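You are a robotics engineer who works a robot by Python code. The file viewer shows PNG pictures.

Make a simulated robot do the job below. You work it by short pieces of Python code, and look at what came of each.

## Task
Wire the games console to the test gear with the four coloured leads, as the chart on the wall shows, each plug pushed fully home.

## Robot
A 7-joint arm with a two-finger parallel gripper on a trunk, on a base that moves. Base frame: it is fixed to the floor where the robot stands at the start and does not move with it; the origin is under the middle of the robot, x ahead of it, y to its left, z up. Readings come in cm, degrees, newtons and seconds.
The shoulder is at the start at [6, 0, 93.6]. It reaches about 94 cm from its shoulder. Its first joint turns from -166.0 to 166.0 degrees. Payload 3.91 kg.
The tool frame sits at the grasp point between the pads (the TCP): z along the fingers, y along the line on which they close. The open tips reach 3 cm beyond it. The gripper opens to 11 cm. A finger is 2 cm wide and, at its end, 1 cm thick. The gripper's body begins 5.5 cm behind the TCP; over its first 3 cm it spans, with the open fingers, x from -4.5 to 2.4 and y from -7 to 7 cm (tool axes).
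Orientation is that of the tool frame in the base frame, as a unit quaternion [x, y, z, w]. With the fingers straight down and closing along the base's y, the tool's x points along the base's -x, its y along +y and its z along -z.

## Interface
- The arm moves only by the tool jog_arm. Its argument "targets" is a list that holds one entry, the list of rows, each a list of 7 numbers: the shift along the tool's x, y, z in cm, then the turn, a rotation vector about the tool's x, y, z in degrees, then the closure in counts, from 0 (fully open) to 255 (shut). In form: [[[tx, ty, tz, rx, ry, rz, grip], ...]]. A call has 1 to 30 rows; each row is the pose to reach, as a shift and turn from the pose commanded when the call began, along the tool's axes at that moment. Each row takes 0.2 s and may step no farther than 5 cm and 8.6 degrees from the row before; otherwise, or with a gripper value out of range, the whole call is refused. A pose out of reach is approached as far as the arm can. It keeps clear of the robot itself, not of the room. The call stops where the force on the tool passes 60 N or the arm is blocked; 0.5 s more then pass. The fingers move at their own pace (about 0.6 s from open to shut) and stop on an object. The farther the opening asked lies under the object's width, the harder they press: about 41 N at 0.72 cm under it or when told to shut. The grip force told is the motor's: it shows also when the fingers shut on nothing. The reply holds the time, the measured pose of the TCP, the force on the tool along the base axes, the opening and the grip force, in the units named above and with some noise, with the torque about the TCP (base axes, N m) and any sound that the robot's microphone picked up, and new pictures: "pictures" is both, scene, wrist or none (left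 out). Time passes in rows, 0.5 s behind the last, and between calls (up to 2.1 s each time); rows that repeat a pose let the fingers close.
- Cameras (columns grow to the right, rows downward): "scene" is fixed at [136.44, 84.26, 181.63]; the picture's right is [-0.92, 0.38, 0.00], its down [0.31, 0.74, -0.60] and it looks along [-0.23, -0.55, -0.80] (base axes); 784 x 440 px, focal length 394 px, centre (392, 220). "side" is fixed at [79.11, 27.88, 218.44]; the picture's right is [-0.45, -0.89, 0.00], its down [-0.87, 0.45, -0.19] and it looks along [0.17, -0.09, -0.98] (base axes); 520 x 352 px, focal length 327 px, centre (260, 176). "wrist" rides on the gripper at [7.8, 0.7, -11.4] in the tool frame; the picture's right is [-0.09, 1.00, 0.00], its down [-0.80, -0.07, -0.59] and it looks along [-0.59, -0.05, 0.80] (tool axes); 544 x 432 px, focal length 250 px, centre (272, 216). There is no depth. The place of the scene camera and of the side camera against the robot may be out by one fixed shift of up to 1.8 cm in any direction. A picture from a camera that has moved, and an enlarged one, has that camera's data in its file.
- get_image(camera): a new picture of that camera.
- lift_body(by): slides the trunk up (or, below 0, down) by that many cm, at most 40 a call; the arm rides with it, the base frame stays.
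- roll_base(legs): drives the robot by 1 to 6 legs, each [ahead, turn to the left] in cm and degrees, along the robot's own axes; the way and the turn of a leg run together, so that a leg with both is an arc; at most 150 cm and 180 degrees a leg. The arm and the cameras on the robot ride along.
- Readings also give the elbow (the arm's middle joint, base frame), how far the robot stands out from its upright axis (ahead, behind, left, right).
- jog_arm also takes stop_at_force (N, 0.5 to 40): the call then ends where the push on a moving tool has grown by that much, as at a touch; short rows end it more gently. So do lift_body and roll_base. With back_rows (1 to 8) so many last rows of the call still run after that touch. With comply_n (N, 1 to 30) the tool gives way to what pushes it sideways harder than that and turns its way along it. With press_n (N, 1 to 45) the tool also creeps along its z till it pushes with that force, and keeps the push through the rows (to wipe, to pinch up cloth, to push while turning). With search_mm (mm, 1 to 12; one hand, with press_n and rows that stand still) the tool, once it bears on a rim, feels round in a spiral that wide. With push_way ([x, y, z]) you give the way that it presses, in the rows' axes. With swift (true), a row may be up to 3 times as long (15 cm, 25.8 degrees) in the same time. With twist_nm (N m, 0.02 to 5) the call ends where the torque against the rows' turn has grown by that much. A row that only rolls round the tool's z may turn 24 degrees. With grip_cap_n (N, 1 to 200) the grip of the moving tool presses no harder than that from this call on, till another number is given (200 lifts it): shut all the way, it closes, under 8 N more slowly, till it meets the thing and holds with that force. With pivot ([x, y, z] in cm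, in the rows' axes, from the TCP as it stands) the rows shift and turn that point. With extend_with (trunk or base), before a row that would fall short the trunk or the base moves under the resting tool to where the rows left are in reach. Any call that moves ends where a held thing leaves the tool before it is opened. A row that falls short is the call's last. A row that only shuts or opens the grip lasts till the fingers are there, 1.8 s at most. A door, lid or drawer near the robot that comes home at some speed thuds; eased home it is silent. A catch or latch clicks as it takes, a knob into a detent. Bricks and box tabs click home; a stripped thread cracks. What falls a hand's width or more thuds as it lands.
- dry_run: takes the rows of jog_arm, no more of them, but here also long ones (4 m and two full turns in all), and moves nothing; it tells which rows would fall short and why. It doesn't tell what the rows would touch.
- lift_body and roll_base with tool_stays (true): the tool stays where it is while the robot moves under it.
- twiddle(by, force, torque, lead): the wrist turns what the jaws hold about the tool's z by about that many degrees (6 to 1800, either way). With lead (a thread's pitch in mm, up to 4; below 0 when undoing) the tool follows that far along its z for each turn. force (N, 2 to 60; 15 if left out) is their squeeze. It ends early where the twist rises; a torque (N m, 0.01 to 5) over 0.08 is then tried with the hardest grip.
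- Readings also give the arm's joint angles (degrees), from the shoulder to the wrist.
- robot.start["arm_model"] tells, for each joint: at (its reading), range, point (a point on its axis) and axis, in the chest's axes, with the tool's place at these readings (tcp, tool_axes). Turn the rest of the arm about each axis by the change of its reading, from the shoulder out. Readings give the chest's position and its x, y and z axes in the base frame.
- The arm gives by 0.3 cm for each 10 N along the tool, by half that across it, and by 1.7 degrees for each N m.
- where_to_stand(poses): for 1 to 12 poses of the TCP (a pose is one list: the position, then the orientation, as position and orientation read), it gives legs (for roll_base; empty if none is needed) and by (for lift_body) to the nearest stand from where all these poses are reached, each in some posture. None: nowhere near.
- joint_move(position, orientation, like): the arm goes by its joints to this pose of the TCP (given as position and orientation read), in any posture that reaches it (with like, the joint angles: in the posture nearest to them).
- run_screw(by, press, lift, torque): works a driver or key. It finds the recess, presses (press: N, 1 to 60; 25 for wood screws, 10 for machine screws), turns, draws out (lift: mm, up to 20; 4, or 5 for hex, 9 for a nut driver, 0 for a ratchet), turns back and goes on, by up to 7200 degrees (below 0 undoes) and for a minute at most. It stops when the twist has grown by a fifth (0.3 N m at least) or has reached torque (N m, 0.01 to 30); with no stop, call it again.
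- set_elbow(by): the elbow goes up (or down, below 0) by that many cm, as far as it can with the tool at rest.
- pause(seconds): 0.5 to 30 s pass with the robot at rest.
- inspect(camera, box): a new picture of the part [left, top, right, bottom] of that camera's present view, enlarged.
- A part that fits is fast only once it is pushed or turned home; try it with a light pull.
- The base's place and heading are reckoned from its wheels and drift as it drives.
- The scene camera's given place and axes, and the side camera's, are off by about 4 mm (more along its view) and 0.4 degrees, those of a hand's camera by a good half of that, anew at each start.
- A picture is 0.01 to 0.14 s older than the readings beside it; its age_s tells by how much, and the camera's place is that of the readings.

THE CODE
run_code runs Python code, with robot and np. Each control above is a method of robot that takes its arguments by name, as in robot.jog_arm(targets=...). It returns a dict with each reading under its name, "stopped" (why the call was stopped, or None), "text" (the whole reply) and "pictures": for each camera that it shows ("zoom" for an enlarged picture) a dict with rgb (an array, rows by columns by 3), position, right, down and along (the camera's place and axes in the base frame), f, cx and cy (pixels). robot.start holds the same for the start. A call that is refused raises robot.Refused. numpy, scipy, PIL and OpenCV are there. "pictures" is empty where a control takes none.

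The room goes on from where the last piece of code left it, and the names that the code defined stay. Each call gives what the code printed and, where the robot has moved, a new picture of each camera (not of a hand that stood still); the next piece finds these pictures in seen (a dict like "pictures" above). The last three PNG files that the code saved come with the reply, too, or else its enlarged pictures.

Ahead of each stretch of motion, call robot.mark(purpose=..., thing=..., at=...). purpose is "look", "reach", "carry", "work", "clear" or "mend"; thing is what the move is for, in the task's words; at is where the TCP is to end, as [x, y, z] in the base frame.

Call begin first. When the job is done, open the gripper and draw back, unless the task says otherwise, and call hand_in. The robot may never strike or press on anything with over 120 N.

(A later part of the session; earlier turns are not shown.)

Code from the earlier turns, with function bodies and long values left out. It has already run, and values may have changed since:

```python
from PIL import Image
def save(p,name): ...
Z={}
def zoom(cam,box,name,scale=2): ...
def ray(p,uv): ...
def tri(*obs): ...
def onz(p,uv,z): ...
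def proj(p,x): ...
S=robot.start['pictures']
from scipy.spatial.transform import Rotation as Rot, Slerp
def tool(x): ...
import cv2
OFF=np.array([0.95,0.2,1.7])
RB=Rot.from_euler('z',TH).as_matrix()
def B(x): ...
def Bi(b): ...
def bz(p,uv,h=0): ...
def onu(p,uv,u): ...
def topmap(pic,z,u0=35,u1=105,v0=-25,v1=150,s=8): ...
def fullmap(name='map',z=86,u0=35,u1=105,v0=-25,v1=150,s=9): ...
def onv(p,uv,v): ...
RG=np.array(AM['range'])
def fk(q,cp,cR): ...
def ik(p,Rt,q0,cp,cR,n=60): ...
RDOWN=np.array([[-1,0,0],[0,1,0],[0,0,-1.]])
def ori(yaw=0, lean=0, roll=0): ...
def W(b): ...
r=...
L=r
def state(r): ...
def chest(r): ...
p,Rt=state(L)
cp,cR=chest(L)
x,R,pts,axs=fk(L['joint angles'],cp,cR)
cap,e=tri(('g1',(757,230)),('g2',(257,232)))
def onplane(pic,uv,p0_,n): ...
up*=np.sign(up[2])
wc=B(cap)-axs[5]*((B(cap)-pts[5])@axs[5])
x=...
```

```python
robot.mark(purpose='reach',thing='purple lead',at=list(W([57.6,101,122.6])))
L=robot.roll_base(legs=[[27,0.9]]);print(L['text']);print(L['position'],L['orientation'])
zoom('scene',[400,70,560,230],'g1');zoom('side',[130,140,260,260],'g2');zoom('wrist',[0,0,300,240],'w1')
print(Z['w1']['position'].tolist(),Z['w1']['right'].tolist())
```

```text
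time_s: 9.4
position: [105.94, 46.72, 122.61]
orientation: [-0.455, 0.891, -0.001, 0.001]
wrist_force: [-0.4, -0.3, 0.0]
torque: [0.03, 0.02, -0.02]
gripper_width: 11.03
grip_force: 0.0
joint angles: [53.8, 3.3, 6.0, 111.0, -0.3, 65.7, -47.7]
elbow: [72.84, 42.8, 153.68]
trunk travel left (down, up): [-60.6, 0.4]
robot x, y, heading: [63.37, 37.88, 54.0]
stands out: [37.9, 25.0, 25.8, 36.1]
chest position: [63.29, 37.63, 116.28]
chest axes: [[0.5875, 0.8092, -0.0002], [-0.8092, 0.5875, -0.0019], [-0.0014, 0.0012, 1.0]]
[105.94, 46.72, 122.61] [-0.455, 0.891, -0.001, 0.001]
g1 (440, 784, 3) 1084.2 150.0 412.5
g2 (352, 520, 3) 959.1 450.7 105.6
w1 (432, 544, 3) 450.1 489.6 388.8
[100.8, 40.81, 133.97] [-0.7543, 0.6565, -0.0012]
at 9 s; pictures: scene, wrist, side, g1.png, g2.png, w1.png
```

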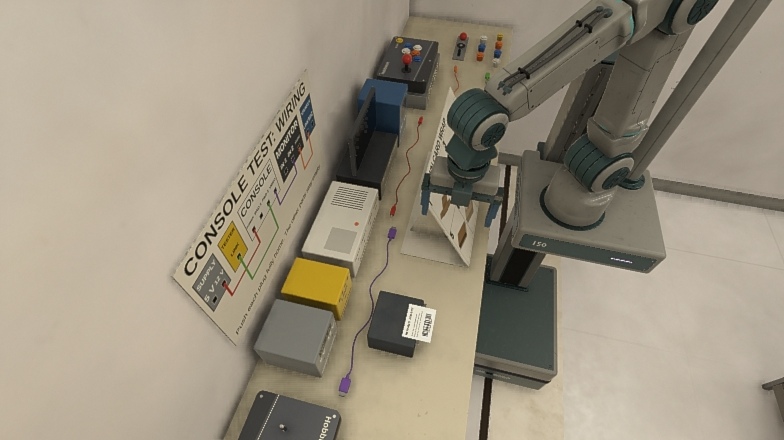

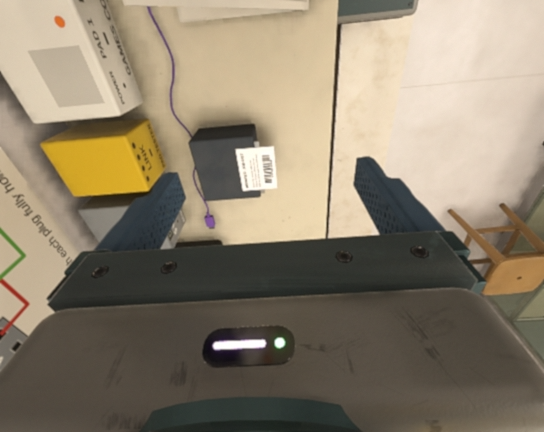

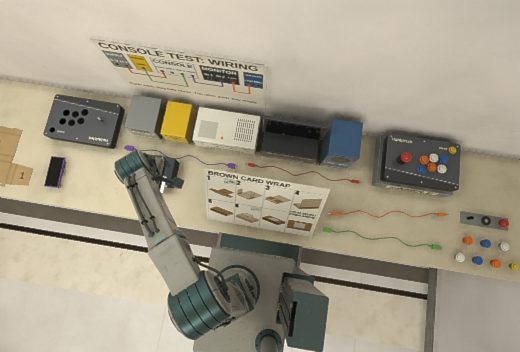

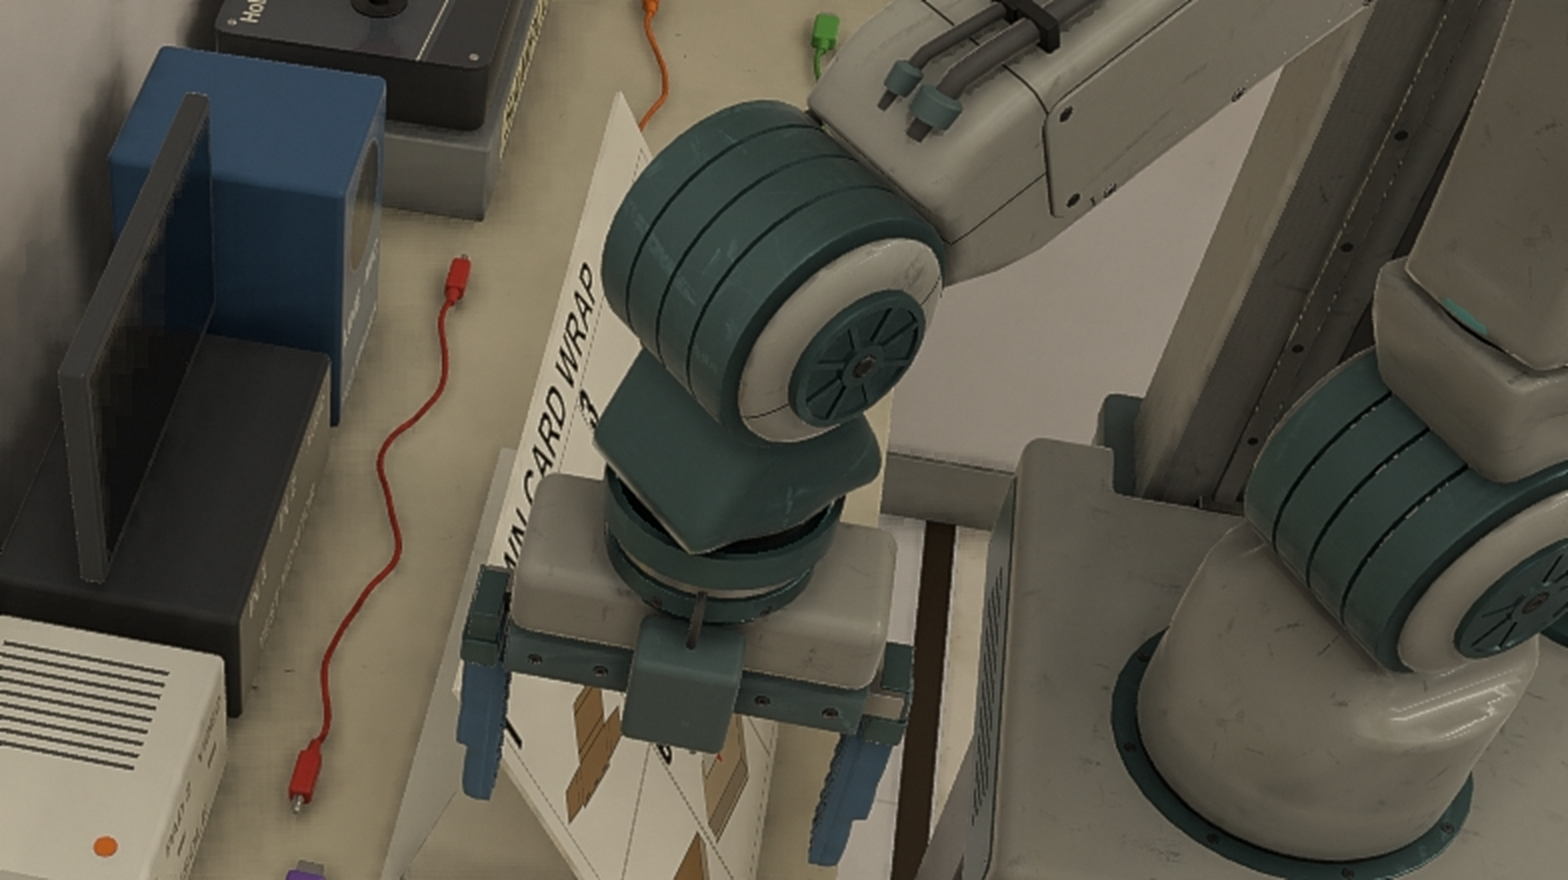

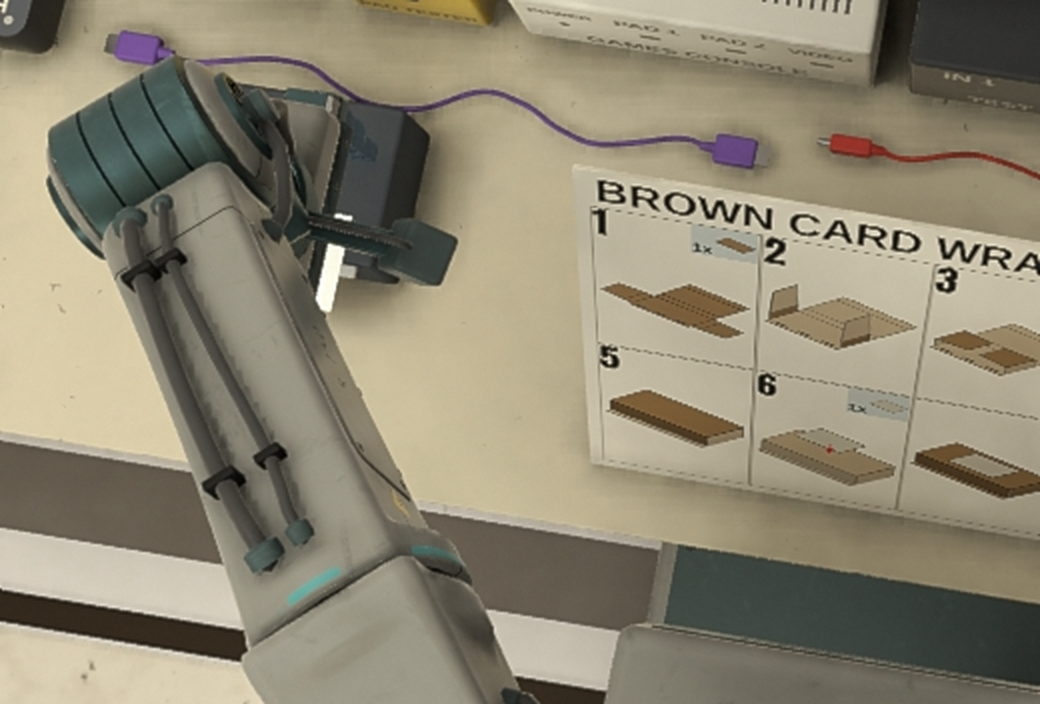

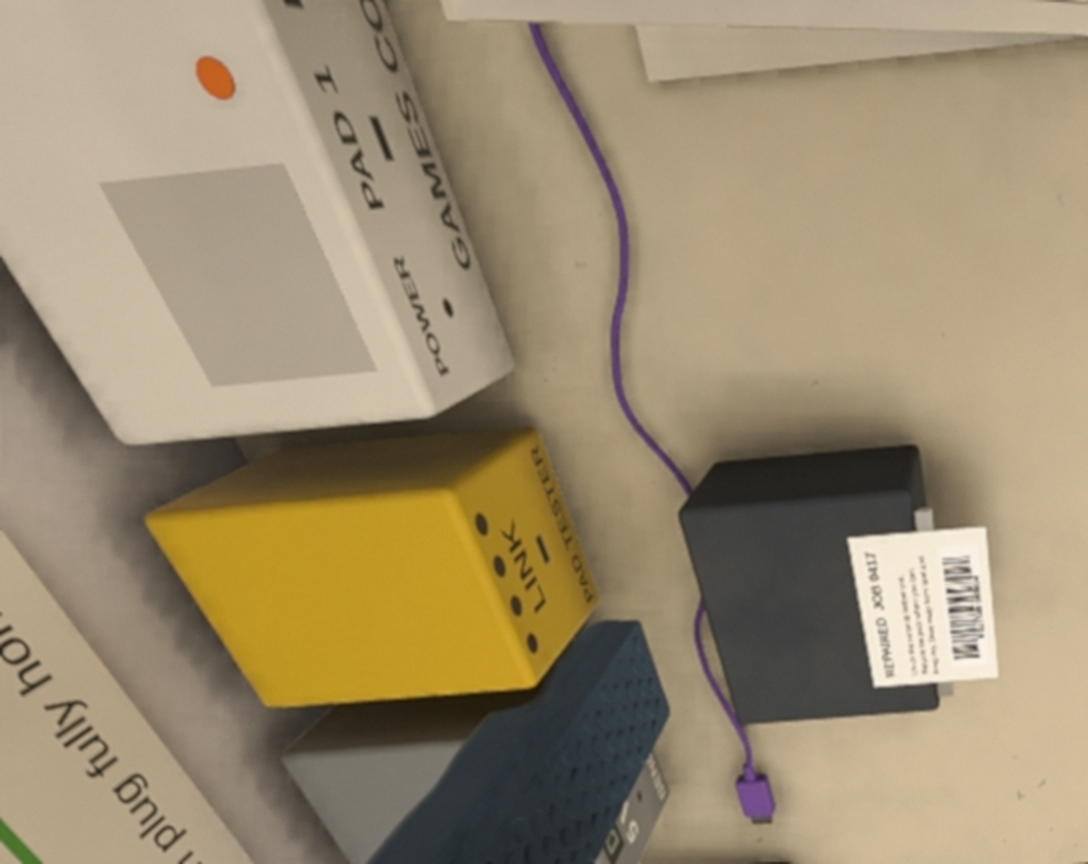

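```python
from scipy.optimize import least_squares
OBS=[]  # (point name, kind, picture dict, uv)
def ob(name,pic,uv,kind=None):
    p=Z[pic] if isinstance(pic,str) else pic
    if kind is None: kind=kindof(p)
    OBS.append((name,kind,{k:v for k,v in p.items() if k!='rgb'},np.array(uv,float)))
def kindof(p):
    return 'side' if p['position'][2]>210 else 'scene' if abs(p['position'][2]-181.63)<.01 else 'wrist'
for n,a,b in [('5V',('c1',(231,281)),('s1',(531,479))),('12V',('c1',(387,305)),('s1',(610,248))),
 ('POWER',('c2',(203,284)),('s2',(473,579))),('PAD1',('c2',(372,311)),('s2',(535,402))),('PAD2',('c2',(541,337)),('s2',(593,233))),('VIDEO',('c2',(710,364)),('s2',(647,73))),
 ('dot',('c2',(428,212)),('s2',(457,234))),('sq1',('c2',(148,196)),('s2',(389,528))),('sq2',('c2',(351,229)),('s2',(465,315))),('sq3',('c2',(388,37)),('s2',(220,265))),('sq4',('c2',(187,5)),('s2',(135,474))),
 ('puB',('c2',(539,533)),('s2',(805,320))),('reA',('c2',(701,514)),('s2',(796,170))),('reB',('c3',(997,609)),('s3',(803,113))),('cardTL',('c2',(219,561)),('k1',(651,527))),('cardTR',('c3',(638,689)),('k1',(781,52)))]:
    ob(n,*a);ob(n,*b)
for n,uv in [('dot',(215.5,78)),('sq1',(376,371)),('sq2',(285,164)),('sq3',(101,184)),('sq4',(212,386)),('POWER',(448,308)),('PAD1',(381,138)),('LINK',(542,549)),('cardTL',(447,19)),('cbase',(648,82)),('5V',(640,796))]: ob(n,'w1',uv)
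ob('LINK','c1',(670,351));ob('cbase','s2',(884,521))
CAL={k:np.zeros(6) for k in ('side','scene','wrist')}
PTS={}
def campose(p,cal=None):
    k=kindof(p);c=(cal or CAL)[k]
    Rc=RB.T@np.array([p['right'],p['down'],p['along']]).T
    o=RB.T@np.array(p['position'])
    if k=='wrist': o=o+Rc@c[:3]
    else: o=o-RB.T@OFF+c[:3]
    return o,Rc@Rot.from_rotvec(np.radians(c[3:])).as_matrix()
def rayb(p,uv):
    if isinstance(p,str): p=Z[p]
    o,Rc=campose(p);s=p.get('scale',1)
    d=Rc@[(uv[0]/s-p['cx'])/p['f'],(uv[1]/s-p['cy'])/p['f'],1];return o,d/np.linalg.norm(d)
def projb(p,x,cal=None):
    if isinstance(p,str): p=Z[p]
    o,Rc=campose(p,cal);q=Rc.T@(np.array(x)-o)
    return (np.array([p['cx'],p['cy']])+p['f']*q[:2]/q[2])*p.get('scale',1)
def hit(p,uv,ax,val):
    o,d=rayb(p,uv);return o+d*(val-o[ax])/d[ax]
def trib(*obs):
    A=np.zeros((3,3));b=np.zeros(3);R=[]
    for p,uv in obs:
        o,d=rayb(p,uv);M=np.eye(3)-np.outer(d,d);A+=M;b+=M@o;R.append((o,M))
    x=np.linalg.solve(A,b)
    return x,[round(float(np.linalg.norm(M@(x-o))),3) for o,M in R]
def BA(show=True):
    names=[n for n in dict.fromkeys(o[0] for o in OBS) if sum(o[0]==n for o in OBS)>1]
    obs=[o for o in OBS if o[0] in names]
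    X0=[trib(*[(o[2],o[3]) for o in obs if o[0]==n])[0] for n in names]
    views=list(dict.fromkeys(o[2].get('view',0) for o in obs if o[1]=='wrist'))
    nv=len(views)
    def un(x): return {'side':x[:6],'scene':x[6:12],'wrist':x[12:18]},x[18:22],x[22:22+6*nv].reshape(-1,6),x[22+6*nv:].reshape(-1,3)
    def res(x):
        cal,g,V,X=un(x);r=[];cache={}
        for n,k,p,uv in obs:
            key=(k,tuple(p['position']),tuple(p['along']))
            if key not in cache:
                c=cal if k!='wrist' else {'wrist':cal['wrist']+V[views.index(p.get('view',0))]}
                cache[key]=campose(p,c)
            o,Rc=cache[key];q=Rc.T@(X[names.index(n)]-o)
            e=(np.array([p['cx'],p['cy']])+p['f']*q[:2]/q[2])*p.get('scale',1)-uv
            r+=list(e/1.2)
        for k,pos in (('side',B(S['side']['position'])),('scene',B(S['scene']['position']))):
            Rc=RB.T@np.array([S[k]['right'],S[k]['down'],S[k]['along']]).T
            w=np.array([0,0,g[3]])
            r+=list((cal[k][:3]-g[:3]-np.cross(np.radians(w),pos-[29,69,0]))/.4)+list((cal[k][3:]-Rc.T@w)/.3)
        r+=list(g/[1.5,1.5,.7,1.5])+list(cal['wrist']/[.15,.15,.22,.15,.15,.15])+list((V/[.02,.02,.02,.05,.05,.05]).ravel())
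        return np.array(r)
    s=least_squares(res,np.r_[CAL['side'],CAL['scene'],CAL['wrist'],np.zeros(4+6*nv),np.ravel(X0)],loss='soft_l1',f_scale=2.5)
    cal,g,V,X=un(s.x);CAL.update(cal);PTS.update(dict(zip(names,X)))
    if show:
        print(cal,g);r=s.fun[:2*len(obs)].reshape(-1,2)*1.2
        for n in names: print(n,PTS[n],[round(float(np.linalg.norm(e)),1) for e,o in zip(r,obs) if o[0]==n])
BA()
p,Rt=state(L)
for t,uv in [((-2.3,4.5,-6.4),(830,712)),((-2.3,-4.5,-6.4),(536,658))]:
    x=p+Rt@t;print(projb('g1',x),uv)
print([Rt.T@(hit('g2',uv,2,p[2]+12.3)-p) for uv in [(458,233),(442,286)]])
```

```text
{'side': array([-0.2 , -0.29,  0.25,  0.17, -0.12, -0.21]), 'scene': array([-0.52, -0.46, -0.23,  0.11, -0.09,  0.02]), 'wrist': array([-0.  ,  0.  ,  0.01, -0.04,  0.05,  0.04])} [-0.25 -0.42  0.01  0.15]
5V [ 80.32 124.23  90.81] [0.5, 0.1, 0.9]
12V [ 80.37 118.66  90.73] [0.6, 0.4]
POWER [80.45 97.61 90.73] [0.4, 0.5, 0.3]
PAD1 [80.49 91.63 90.6 ] [0.7, 0.9, 1.5]
PAD2 [80.5  85.69 90.62] [0.6, 0.5]
VIDEO [80.52 79.73 90.7 ] [0.1, 0.1]
dot [83.02 89.64 94.98] [0.3, 0.1, 0.4]
sq1 [81.98 99.07 95.03] [0.6, 0.6, 0.4]
sq2 [82.03 92.13 94.9 ] [0.6, 1.0, 1.2]
sq3 [88.93 92.17 94.97] [0.5, 0.7, 0.5]
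sq4 [88.87 99.1  95.08] [0.6, 0.5, 1.0]
puB [74.41 84.91 87.25] [1.0, 0.8]
reA [76.07 79.42 86.97] [0.1, 0.1]
reB [76.3  32.08 87.1 ] [0.2, 0.2]
cardTL [ 66.63  90.49 112.46] [0.2, 0.7, 0.1]
cardTR [ 66.55  48.8  112.37] [0.1, 0.2]
LINK [ 80.34 108.48  90.91] [0.0, 0.0]
cbase [70.73 90.59 86.47] [0.5, 0.3]
[839.96 710.89] (830, 712)
[547.07 658.56] (536, 658)
[array([ 10.35,  -0.76, -12.31]), array([ 10.14,   1.64, -12.31])]
at 9 s; pictures: none, as the robot has not moved
```

```python
ZT=86.2;UF=80.45
BOX={'supply':(80.35,94,115.5,127.4,96.9),'tester':(80.35,94,103.4,113.2,97),'console':(80.45,94,76.2,101,95.0),'monitor':(80.55,94,52,73.8,94.7),'screen':(85.2,87.4,52.5,73.8,111.5),'speaker':(80.6,94,38.3,49.7,104.5),'printer':(57.5,72.3,106.2,118,93.6),'sample':(75.3,94,-6,27.6,99),'stickL':(73.2,94,133.5,160,93),'wall':(95,200,-100,300,300),'table':(47,96,-42,205,86.2),'cardbase':(51.5,70.8,48.5,90.6,86.5)}
def sdbox(X,lo,hi):
    d=np.maximum(np.array(lo)-X,X-np.array(hi));return np.linalg.norm(np.maximum(d,0),axis=1)+np.minimum(d.max(1),0)
def sdprism(X,poly,v0,v1):
    Q=X[:,[0,2]];poly=np.array(poly,float);d=np.full(len(X),1e9);ins=np.ones(len(X),bool)
    for a,b in zip(poly,np.roll(poly,-1,0)):
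        e=b-a;t=np.clip((Q-a)@e/(e@e),0,1);d=np.minimum(d,np.linalg.norm(Q-a-t[:,None]*e,axis=1));ins&=(e[0]*(Q-a)[:,1]-e[1]*(Q-a)[:,0])>0
    d[ins]=0;return np.hypot(d,np.maximum(0,np.maximum(v0-X[:,1],X[:,1]-v1)))
def dists(X):
    D={n:sdbox(X,(b[0],b[2],0),(b[1],b[3],b[4])).min() for n,b in BOX.items()}
    D['card']=sdprism(X,[(51.1,86.5),(51.7,86.3),(66.9,112.3),(66.4,112.6)],48.5,90.6).min()
    D['rib']=min(sdprism(X,[(52,86.4),(69.9,86.4),(63.8,107)],v-.3,v+.3).min() for v in (82.1,69.6,57.1))
    return D
def grid(*r,s=.7): return np.stack(np.meshgrid(*[np.linspace(a,b,max(2,int(abs(b-a)/s)+1)) for a,b in r]),-1).reshape(-1,3)
def cyl(r,z0,z1,n=6): return np.array([(r*np.cos(a),r*np.sin(a),z) for a in np.linspace(0,6.283,32) for z in np.linspace(z0,z1,n)])
_c=grid((-1.3,1.3),(-1.5,1.5),(-1.4,1.4))@Rot.from_euler('y',-36,degrees=True).as_matrix().T+[8.6,.7,-12.4]
HAND={'body':grid((-2.4,2.4),(-5.8,5.8),(-11,-5.5),s=.9),'motor':grid((-4.5,-2),(-1.7,1.7),(-9.9,-5.9)),'cam':np.vstack([_c,grid((3,7),(0,1.2),(-13.6,-12.2))]),'neck':np.vstack([cyl(3.5,-14,-11),cyl(4.4,-17,-14)])}
def clear(p,Rt,w,q0=None):
    cp,cR=chest(L);q,e=ik(p,Rt,L['joint angles'] if q0 is None else q0,cp,cR);x,R,pts,axs=fk(q,cp,cR)
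    parts={n:p+X@Rt.T for n,X in HAND.items()}
    F=np.vstack([grid((-1,1),(s*w/2,s*(w/2+t)),zz) for s in(-1,1) for t,zz in((1,(.5,3)),(1.5,(-5.5,.5)))]);parts['finger']=p+F@Rt.T
    up=np.cross(axs[4],axs[5]);M=np.array([up,-axs[4],axs[5]]).T
    parts['wrist']=pts[5]+np.vstack([cyl(4.1,-3.3,3.3),cyl(2.6,-4.8,4.8,2)])@M.T
    parts['forearm']=pts[5]+grid((-3.3,3.3),(3,22),(-3.3,3.3),s=1.1)@M.T
    out=sorted((round(float(d),1),n,o) for n,X in parts.items() for o,d in dists(X).items() if not(n=='finger' and o=='table'))
    return out,q,e
def cnt(w): return float(np.clip(round(255*(1-w/11)),0,255))
GW=11.0
def plan(wps,step=3.0,ang=7.5,blend=3.0,ease=True):
    # wps: list of (tcp position, rotation, opening) in the bench frame; smooth path from the present pose
    p,R=state(L);Pp=[p];Rr=[R];Ww=[GW]
    for a in wps: Pp.append(np.array(a[0],float));Rr.append(a[1]);Ww.append(a[2] if len(a)>2 else Ww[-1])
    Pp=np.array(Pp);Q=Rot.from_matrix(np.array(Rr))
    seg=[max(np.linalg.norm(Pp[i+1]-Pp[i])/step,np.degrees((Q[i].inv()*Q[i+1]).magnitude())/ang,1e-3) for i in range(len(wps))]
    T=np.r_[0,np.cumsum(seg)];sl=Slerp(T,Q)
    n=int(np.ceil(T[-1]+(2 if ease and T[-1]>1.5 else 0)))
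    vel=np.ones(n)
    if ease and n>3: vel=np.minimum(1,np.minimum(np.arange(n)+1,n-np.arange(n))/2.8)
    ts=np.minimum(np.cumsum(vel)/vel.sum()*T[-1],T[-1]);out=[]
    for t in ts:
        h=min(blend/step,t,T[-1]-t);tt=np.clip(np.linspace(t-h,t+h,9),0,T[-1])
        out.append((np.array([np.interp(tt,T,Pp[:,k]).mean() for k in range(3)]),sl(tt).mean().as_matrix(),float(np.interp(t,T,Ww))))
    return out
def check(path,every=1,thr=2.5):
    q=None
    for i,(p,R,w) in enumerate(path):
        if i%every and i!=len(path)-1: continue
        c,q,e=clear(p,R,max(w,1.5),q)
        if c[0][0]<thr or e>.1 or i==len(path)-1: print(i,p,c[:3],q.round(0),'SHORT %.1f'%e if e>.1 else '')
def rows(path,p,R):
    return [[*map(float,R.T@(a-p)),*map(float,np.degrees(Rot.from_matrix(R.T@b).as_rotvec())),cnt(w)] for a,b,w in path]
VIEW=0
def show(r):
    p,R=state(r);M=R@RDOWN.T;e=Rot.from_matrix(M).as_euler('ZXY',degrees=True)
    print('t',r['time_s'],'tcp',p,'yaw,lean,roll',np.array([e[0],-e[2],e[1]]),'F',RB.T@np.array(r['wrist_force']),'T',RB.T@np.array(r['torque']),'w',r['gripper_width'],r['grip_force'],'q',r['joint angles'],'trunk',r['trunk travel left (down, up)'][1],'stopped',r['stopped'])
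    known=('time_s','position','orientation','wrist_force:','torque','gripper_width','grip_force','joint angles','elbow','trunk travel','robot x','stands out','chest ')
    for l in r['text'].split('\n'):
        if not l.startswith(known): print('   >>',l)
def run(path,**kw):
    global L,GW,VIEW
    p,R=state(L);k=int(np.ceil(len(path)/30));m=int(np.ceil(len(path)/k))
    for i in range(0,len(path),m):
        part=path[i:i+m]
        L=robot.jog_arm(targets=[rows(part,p,R)],**kw);GW=part[-1][2];p,R=part[-1][:2]
        if L['stopped']: break
    VIEW+=1;show(L);return L
def mark(purpose,thing,p): robot.mark(purpose=purpose,thing=thing,at=[float(a) for a in W(p)])
def wz(name,box=None,scale=2,at=None,half=60):
    if at is not None:
        g=robot.get_image(camera='wrist')['pictures']['wrist'];c=projb(g,at)
        c=np.clip(c,[half,half*.8],[544-half,432-half*.8]);box=[int(c[0]-half),int(c[1]-half*.794),int(c[0]+half),int(c[1]+half*.794)]
    p=zoom('wrist',box,name,scale);p['view']=VIEW;return p
path=plan([((76,92,120),ori(-60),5),((75.8,86.5,108),ori(-90),4),((75.5,85.3,97),ori(-90),4)],ang=8.2)
print(len(path));check(path)
print(clear(np.array([74.4,85.3,89.4]),ori(-90),4)[0][:5])
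print(robot.dry_run(targets=[rows(path[:30],*state(L))])['text'])
```

```text
29
27 [75.53 85.41 98.04] [(1.9, 'finger', 'console'), (4.1, 'body', 'card'), (4.2, 'neck', 'card')] [ 77.  35.  -0. 110.   1.  35. 103.] 
28 [75.5 85.3 97. ] [(2.0, 'finger', 'console'), (4.2, 'neck', 'card'), (4.4, 'body', 'rib')] [ 77.  36.  -0. 110.   1.  34. 103.] 
[(0.2, 'body', 'console'), (0.6, 'finger', 'cardbase'), (1.1, 'forearm', 'card'), (1.3, 'body', 'rib'), (2.4, 'finger', 'rib')]
would fall short: row 25, 26, 27, 28, 29 (row 25: joint 7 at its end (1 is at the shoulder); short by 0.2 cm and 25.0 degrees; another posture of the arm reaches the last pose; with extend_with the robot looks for a place from which the rows are in reach)
at 9 s; pictures: scene, wrist, side
```

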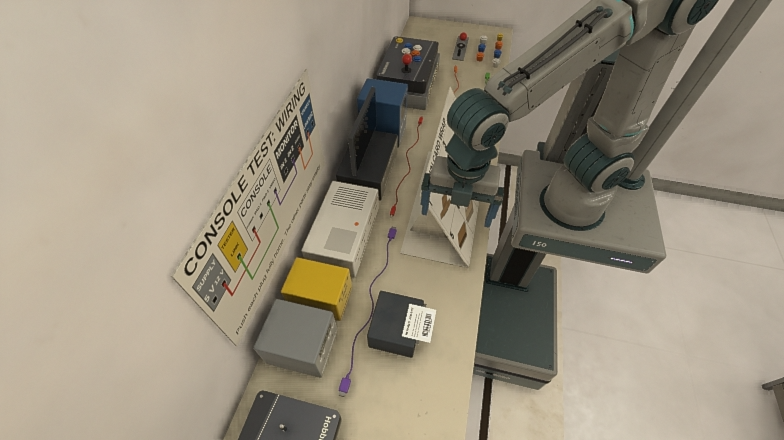

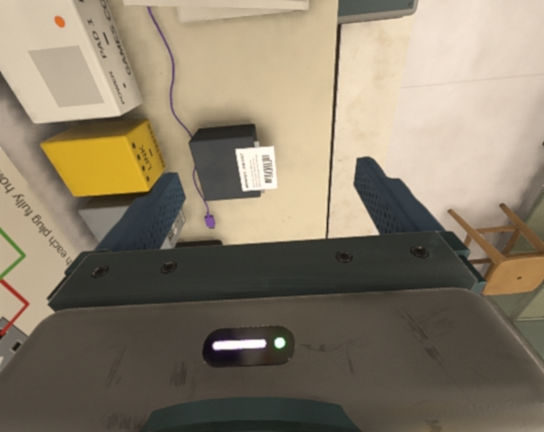

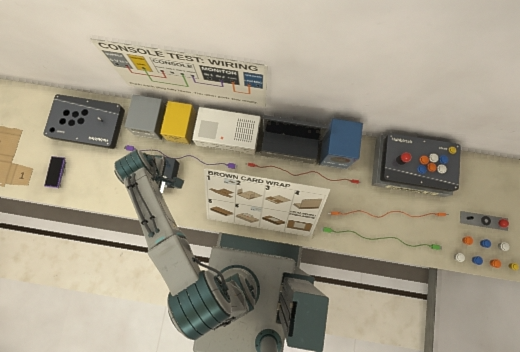

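```python
def rows(path,p,R):
    out=[];prev=np.zeros(3)
    for a,b,w in path:
        rv=np.degrees(Rot.from_matrix(R.T@b).as_rotvec());n=np.linalg.norm(rv)
        if n>90:
            alt=rv*(n-360)/n
            if np.linalg.norm(alt-prev)<np.linalg.norm(rv-prev): rv=alt
        prev=rv;out.append([*map(float,R.T@(a-p)),*map(float,rv),cnt(w)])
    return out
def dry(path):
    k=int(np.ceil(len(path)/30));pp=path[::-1][::k][::-1]
    t=robot.dry_run(targets=[rows(pp,*state(L))])['text'];print('dry:',t);return 'would fall short' not in t
if dry(path):
    mark('reach','purple lead, right plug',[74.4,85.3,89.5])
    run(path)
    wz('w2',at=[74.4,85,87]);wz('w3',[272,20,544,236]);zoom('scene',[320,120,480,280],'g1')
```

```text
dry: every row is in reach
t 16.3 tcp [75.62 85.11 96.96] yaw,lean,roll [-90.28  -0.21  -0.15] F [ 0.55 -0.59  0.4 ] T [-0.01  0.03  0.04] w 4.1 0.2 q [62.5, 38.3, -18.2, 109.3, 19.8, 35.7, 87.3] trunk 0.4 stopped None
   >> joints allow a turn about the tool's z of: [120.0, -330.0]
w2 (432, 544, 3) 1133.5 340.0 535.6
w3 (432, 544, 3) 500.1 0.0 392.0
g1 (440, 784, 3) 1084.2 370.0 275.0
at 16 s; pictures: scene, wrist, side, w2.png, w3.png, g1.png
```

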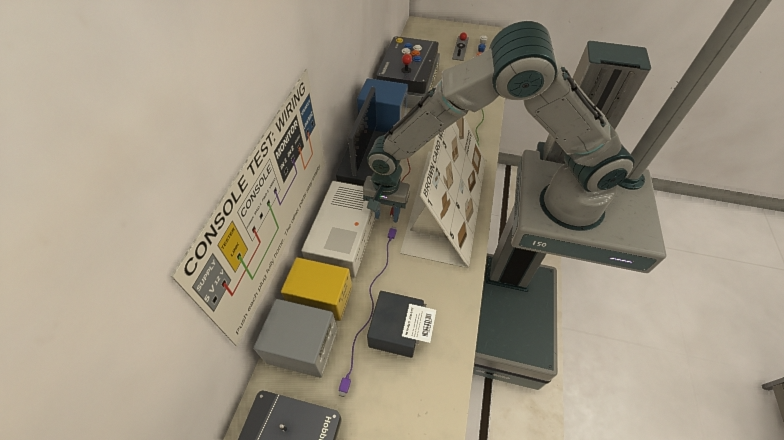

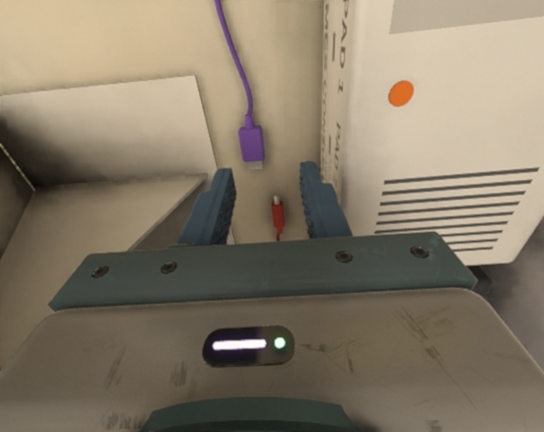

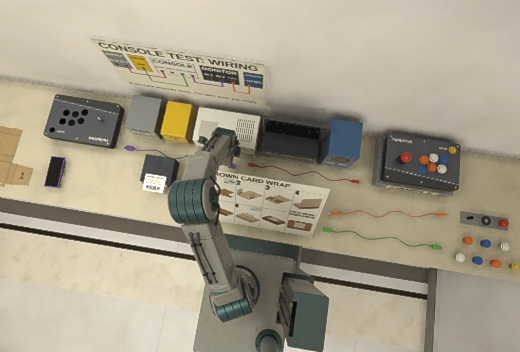

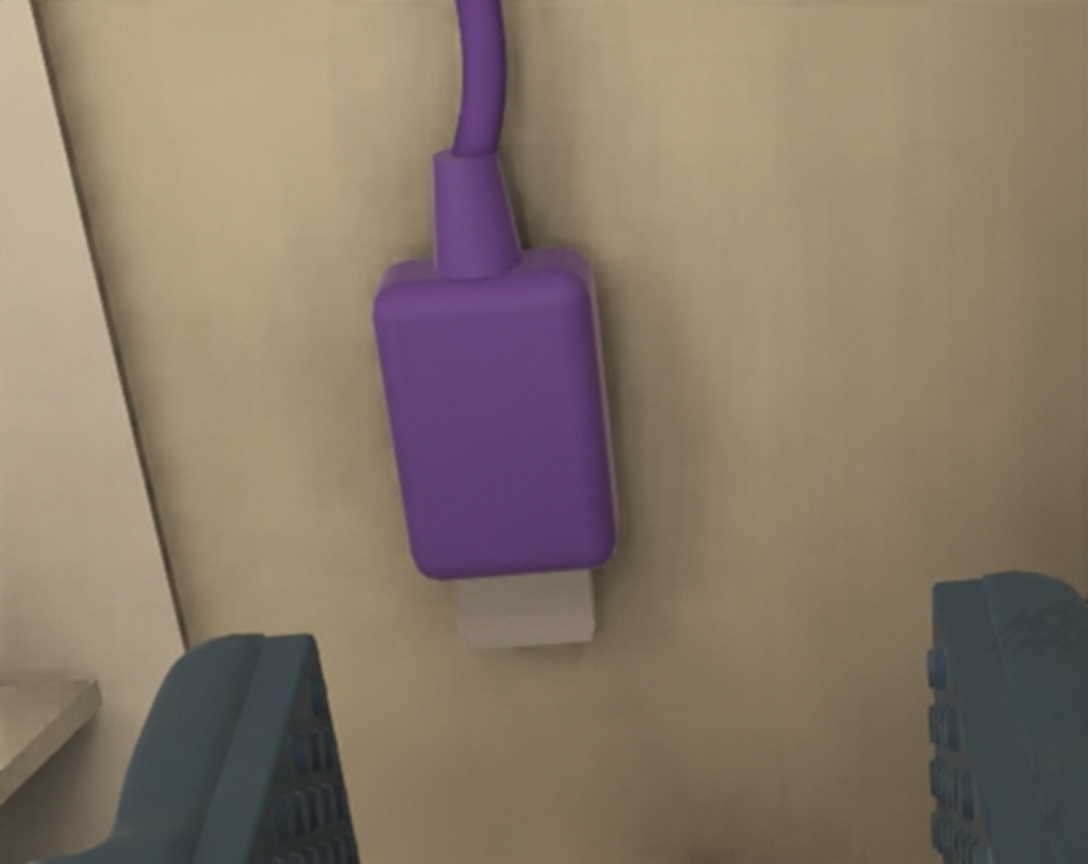

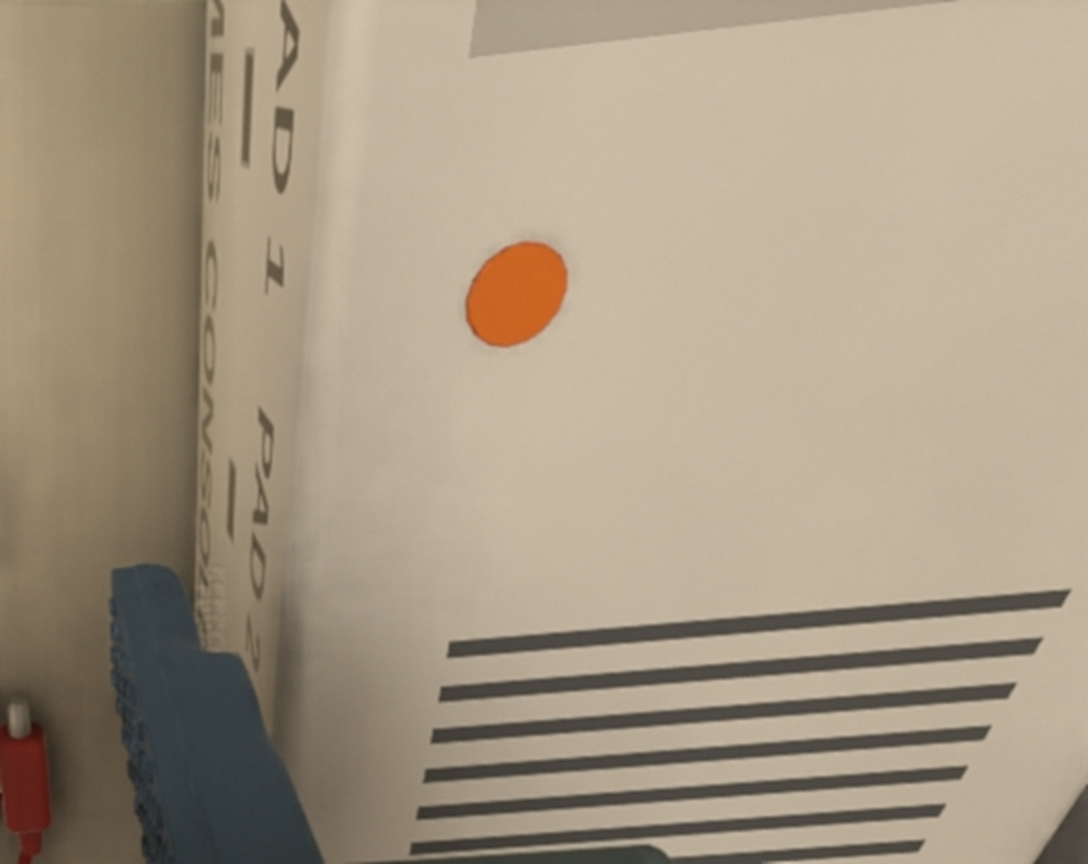

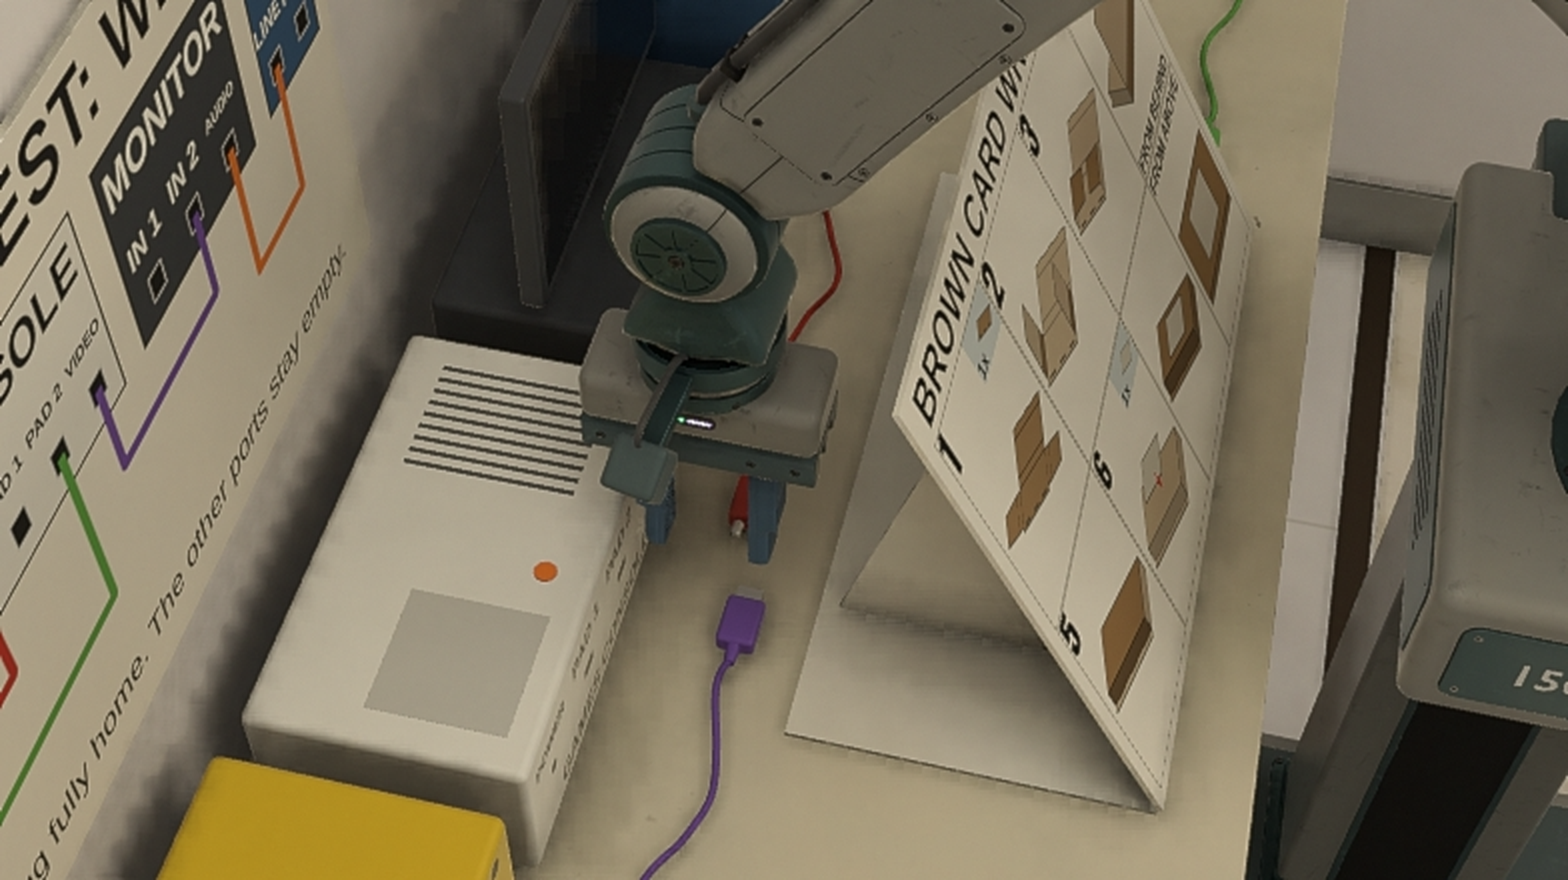

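```python
for n,uv in [('dot',(517,294)),('sq2',(470,57)),('PAD1',(248,108)),('PAD2',(232,500)),('reA',(18,708))]: ob(n,'w3',uv)
ob('puB','w2',(496,433))
wz('w4',[100,20,300,179])
BA()
for uv in [(375,310),(415,565),(590,298),(613,550)]: print(hit('w2',uv,2,87.15))
for uv in [(468,648),(592,641),(455,580),(590,570)]: print('tip',hit('w2',uv,2,86.9))
p,Rt=state(L)
def tooluv(pic,uv,ax,val,pose=None):
    p,Rt=pose or state(L);o,d=rayb(pic,uv);o=Rt.T@(o-p);d=Rt.T@d;return o+d*(val-o[ax])/d[ax]
print('fingertips',tooluv('w2',(313,635),2,3),tooluv('w2',(934,584),2,3))
Z['wv']=seen['wrist']
print('rail',tooluv('wv',(88,252),2,-5.5),tooluv('wv',(436,232),2,-5.5))
print('cbase',hit('wv',(194.5,75.5),2,86.47))
def ik(p,Rt,q0,cp,cR,n=60):
    q=np.array(q0,float)
    for k in range(n):
        x,R,pts,axs=fk(q,cp,cR)
        e=np.r_[p-x,20*Rot.from_matrix(Rt@R.T).as_rotvec()]
        J=np.vstack([np.cross(axs,x-pts).T,20*axs.T])
        dq=np.degrees(J.T@np.linalg.solve(J@J.T+.5*np.eye(6),e));dq*=min(1,10/max(1e-9,np.abs(dq).max()))
        q=np.clip(q+dq,RG[:,0],RG[:,1])
        if np.abs(dq).max()<.02:break
    return q,np.linalg.norm(e)
for roll in (0,-1,-2): print(clear(np.array([74.4,85.3,89.5]),ori(-90,0,roll),4)[0][:5])
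x,R,pts,axs=fk(L['joint angles'],*chest(L));print(x-p)
up=np.cross(axs[4],axs[5]);up*=np.sign(up[2]);wc=p-Rt[:,2]*20.5
im=np.array(Image.open('g1.png'))
for a in (-3.3,3.3):
  for b in (-3.3,3.3):
    cv2.line(im,tuple(projb('g1',wc-3*axs[4]+a*up+b*axs[5]).astype(int).tolist()),tuple(projb('g1',wc-20*axs[4]+a*up+b*axs[5]).astype(int).tolist()),(255,0,0),1)
for n,X in HAND.items():
    h=cv2.convexHull(np.array([projb('g1',p+Rt@t) for t in X]).astype('i4'));cv2.polylines(im,[h],True,(0,255,255),1)
Image.fromarray(im).save('o.png')
```

```text
w4 (432, 544, 3) 679.3 467.6 532.5
{'side': array([-0.35, -0.08,  0.33,  0.11, -0.06, -0.31]), 'scene': array([-0.79, -0.1 , -0.34,  0.21, -0.09, -0.08]), 'wrist': array([0.22, 0.08, 0.13, 0.03, 0.11, 0.06])} [-0.4  -0.18 -0.    0.24]
5V [ 80.05 124.41  90.6 ] [0.6, 0.1, 0.9]
12V [ 80.11 118.82  90.53] [0.6, 0.4]
POWER [80.22 97.74 90.56] [0.4, 0.5, 0.3]
PAD1 [80.27 91.75 90.44] [0.7, 0.8, 1.2, 0.1]
PAD2 [80.29 85.79 90.48] [0.6, 0.6, 0.3]
VIDEO [80.31 79.83 90.57] [0.1, 0.1]
dot [82.8  89.78 94.82] [0.5, 0.9, 1.0, 0.9]
sq1 [81.75 99.21 94.86] [0.6, 0.6, 0.4]
sq2 [81.81 92.25 94.73] [0.1, 0.9, 1.7, 0.3]
sq3 [88.73 92.31 94.81] [0.5, 0.8, 0.5]
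sq4 [88.66 99.25 94.91] [0.7, 0.6, 1.1]
puB [74.18 85.03 87.11] [1.0, 1.3, 0.4]
reA [75.87 79.49 86.87] [0.9, 1.3, 1.7]
reB [76.15 32.12 87.09] [0.2, 0.2]
cardTL [ 66.41  90.63 112.35] [0.4, 0.6, 0.2]
cardTR [ 66.38  48.88 112.35] [0.1, 0.3]
LINK [ 80.09 108.62  90.76] [0.0, 0.0]
cbase [70.48 90.7  86.34] [0.2, 0.2]
[73.23 86.32 87.15]
[73.19 83.79 87.15]
[75.23 86.24 87.15]
[75.17 83.76 87.15]
tip [73.55 82.73 86.9 ]
tip [74.83 82.69 86.9 ]
tip [73.53 83.48 86.9 ]
tip [74.9  83.46 86.9 ]
fingertips [ 1.12 -2.07  3.  ] [1.11 2.19 3.  ]
rail [ 2.53 -5.4  -5.5 ] [ 2.39  5.56 -5.5 ]
cbase [70.51 90.69 86.47]
[(0.2, 'body', 'console'), (0.6, 'finger', 'cardbase'), (1.3, 'body', 'rib'), (2.2, 'forearm', 'card'), (2.4, 'finger', 'rib')]
[(0.2, 'body', 'console'), (0.6, 'finger', 'cardbase'), (1.4, 'body', 'rib'), (2.4, 'finger', 'rib'), (2.5, 'finger', 'console')]
[(0.1, 'body', 'console'), (0.5, 'finger', 'cardbase'), (1.5, 'body', 'rib'), (2.4, 'finger', 'console'), (2.4, 'finger', 'rib')]
[ 0.07  0.48 -0.08]
at 16 s; pictures: w4.png, o.png
```

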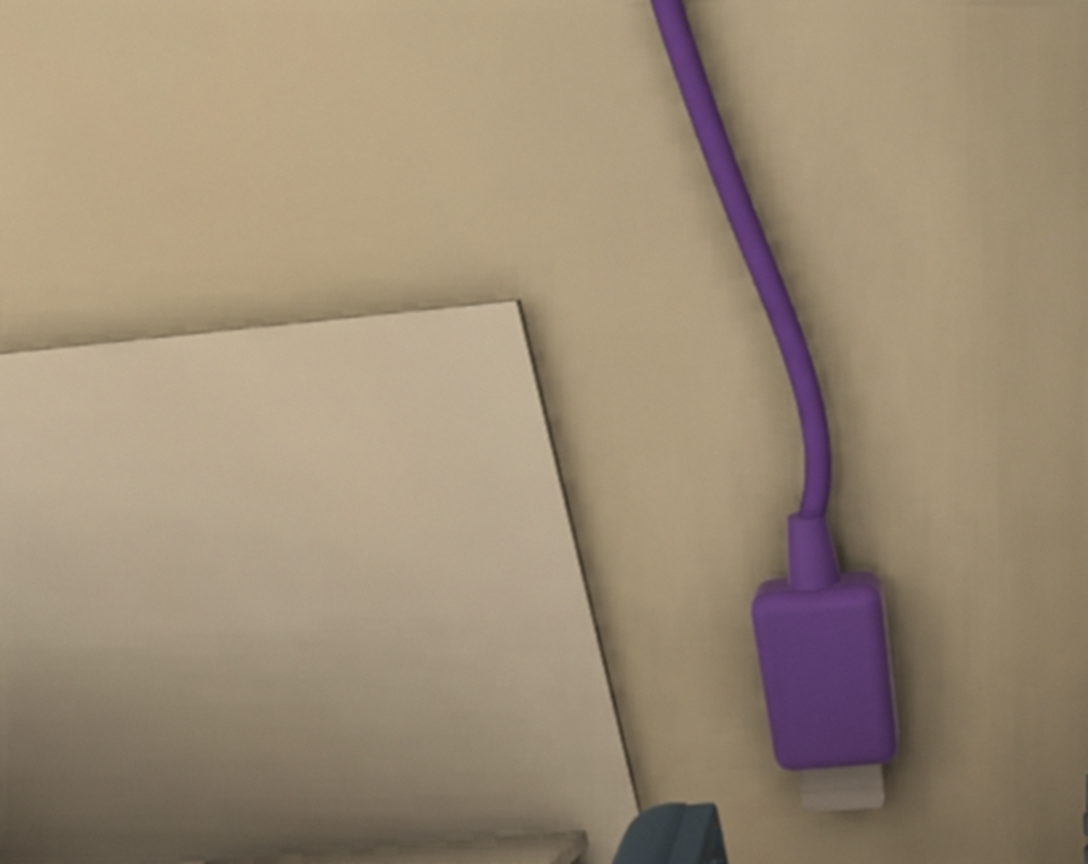

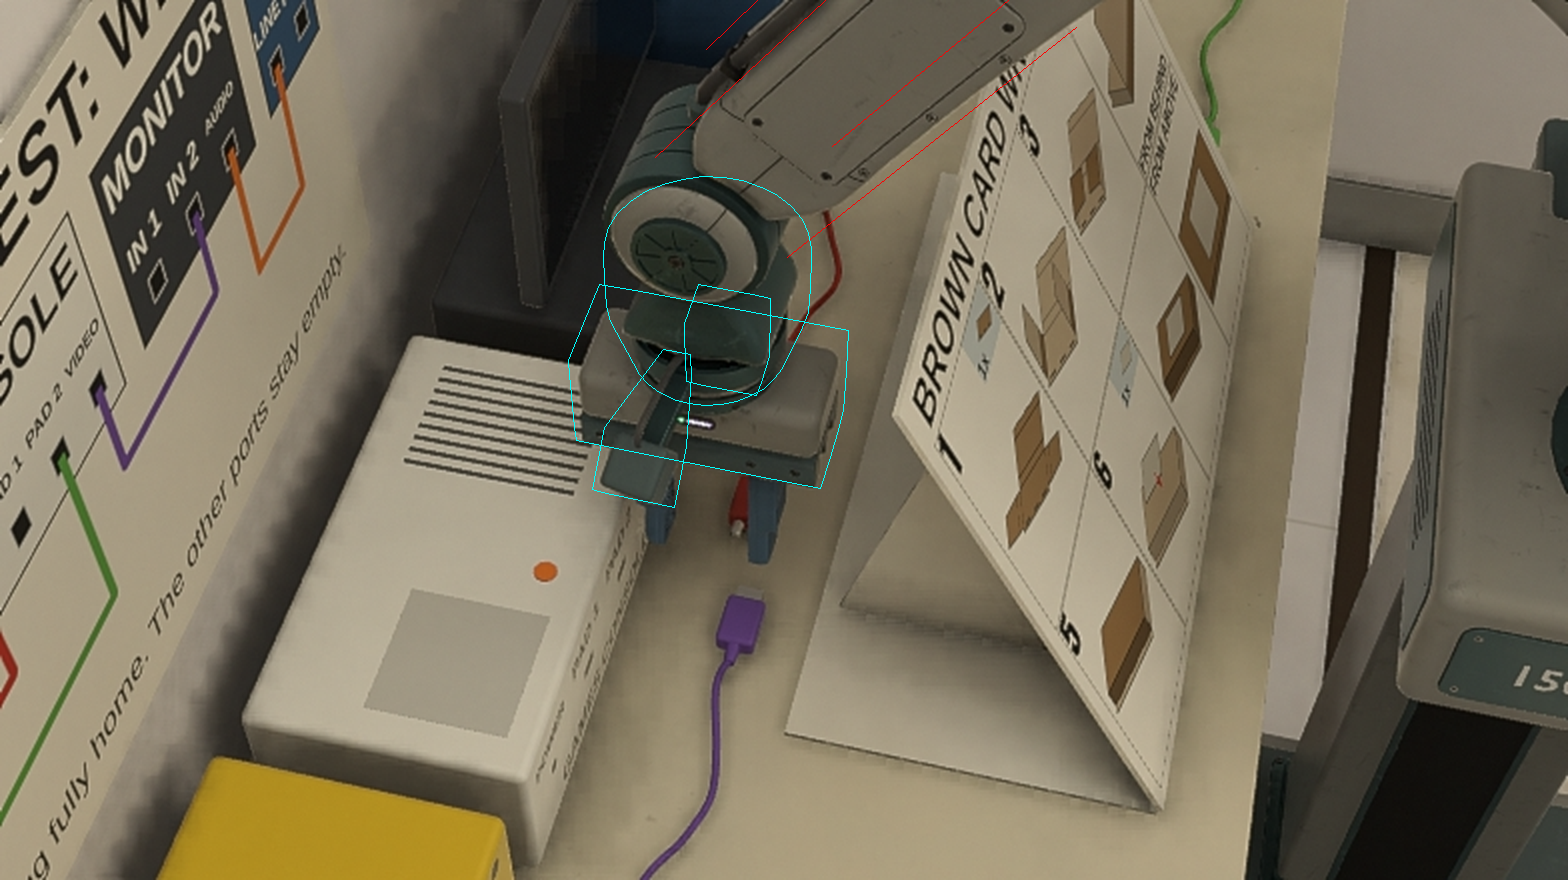

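```python
_d=dists
def dists(X): return _d(X+[.2,-.1,.15])
HAND['body']=grid((-2.4,2.4),(-5.65,5.65),(-11,-5.5),s=.9)
ZT=86.05
path=plan([((74.25,85.3,92.5),ori(-90.8),4),((74.2,85.3,89.3),ori(-90.8),4)],step=1.0,blend=1)
check(path,thr=1)
run(path,stop_at_force=6)
wz('w2',at=[74.2,84.6,87]);zoom('scene',[320,120,480,280],'g1')
```

```text
8 [74.21 85.3  89.65] [(0.5, 'body', 'console'), (0.7, 'finger', 'cardbase'), (1.5, 'body', 'rib')] [ 66.  45. -14. 112.  24.  26.  84.] 
9 [74.2 85.3 89.3] [(0.4, 'body', 'console'), (0.6, 'finger', 'cardbase'), (1.4, 'body', 'rib')] [ 66.  46. -13. 112.  24.  25.  84.] 
t 19.9 tcp [74.22 85.44 89.33] yaw,lean,roll [-90.54   0.21  -0.1 ] F [-0.04  0.22  1.7 ] T [ 0.01 -0.01  0.03] w 4.1 0.0 q [64.6, 46.4, -14.2, 111.2, 24.2, 25.4, 84.3] trunk 0.4 stopped None
   >> joints allow a turn about the tool's z of: [120.0, -330.0]
w2 (432, 544, 3) 1133.5 281.1 308.9
g1 (440, 784, 3) 1084.2 370.0 275.0
at 20 s; pictures: scene, wrist, side, w2.png, g1.png
```

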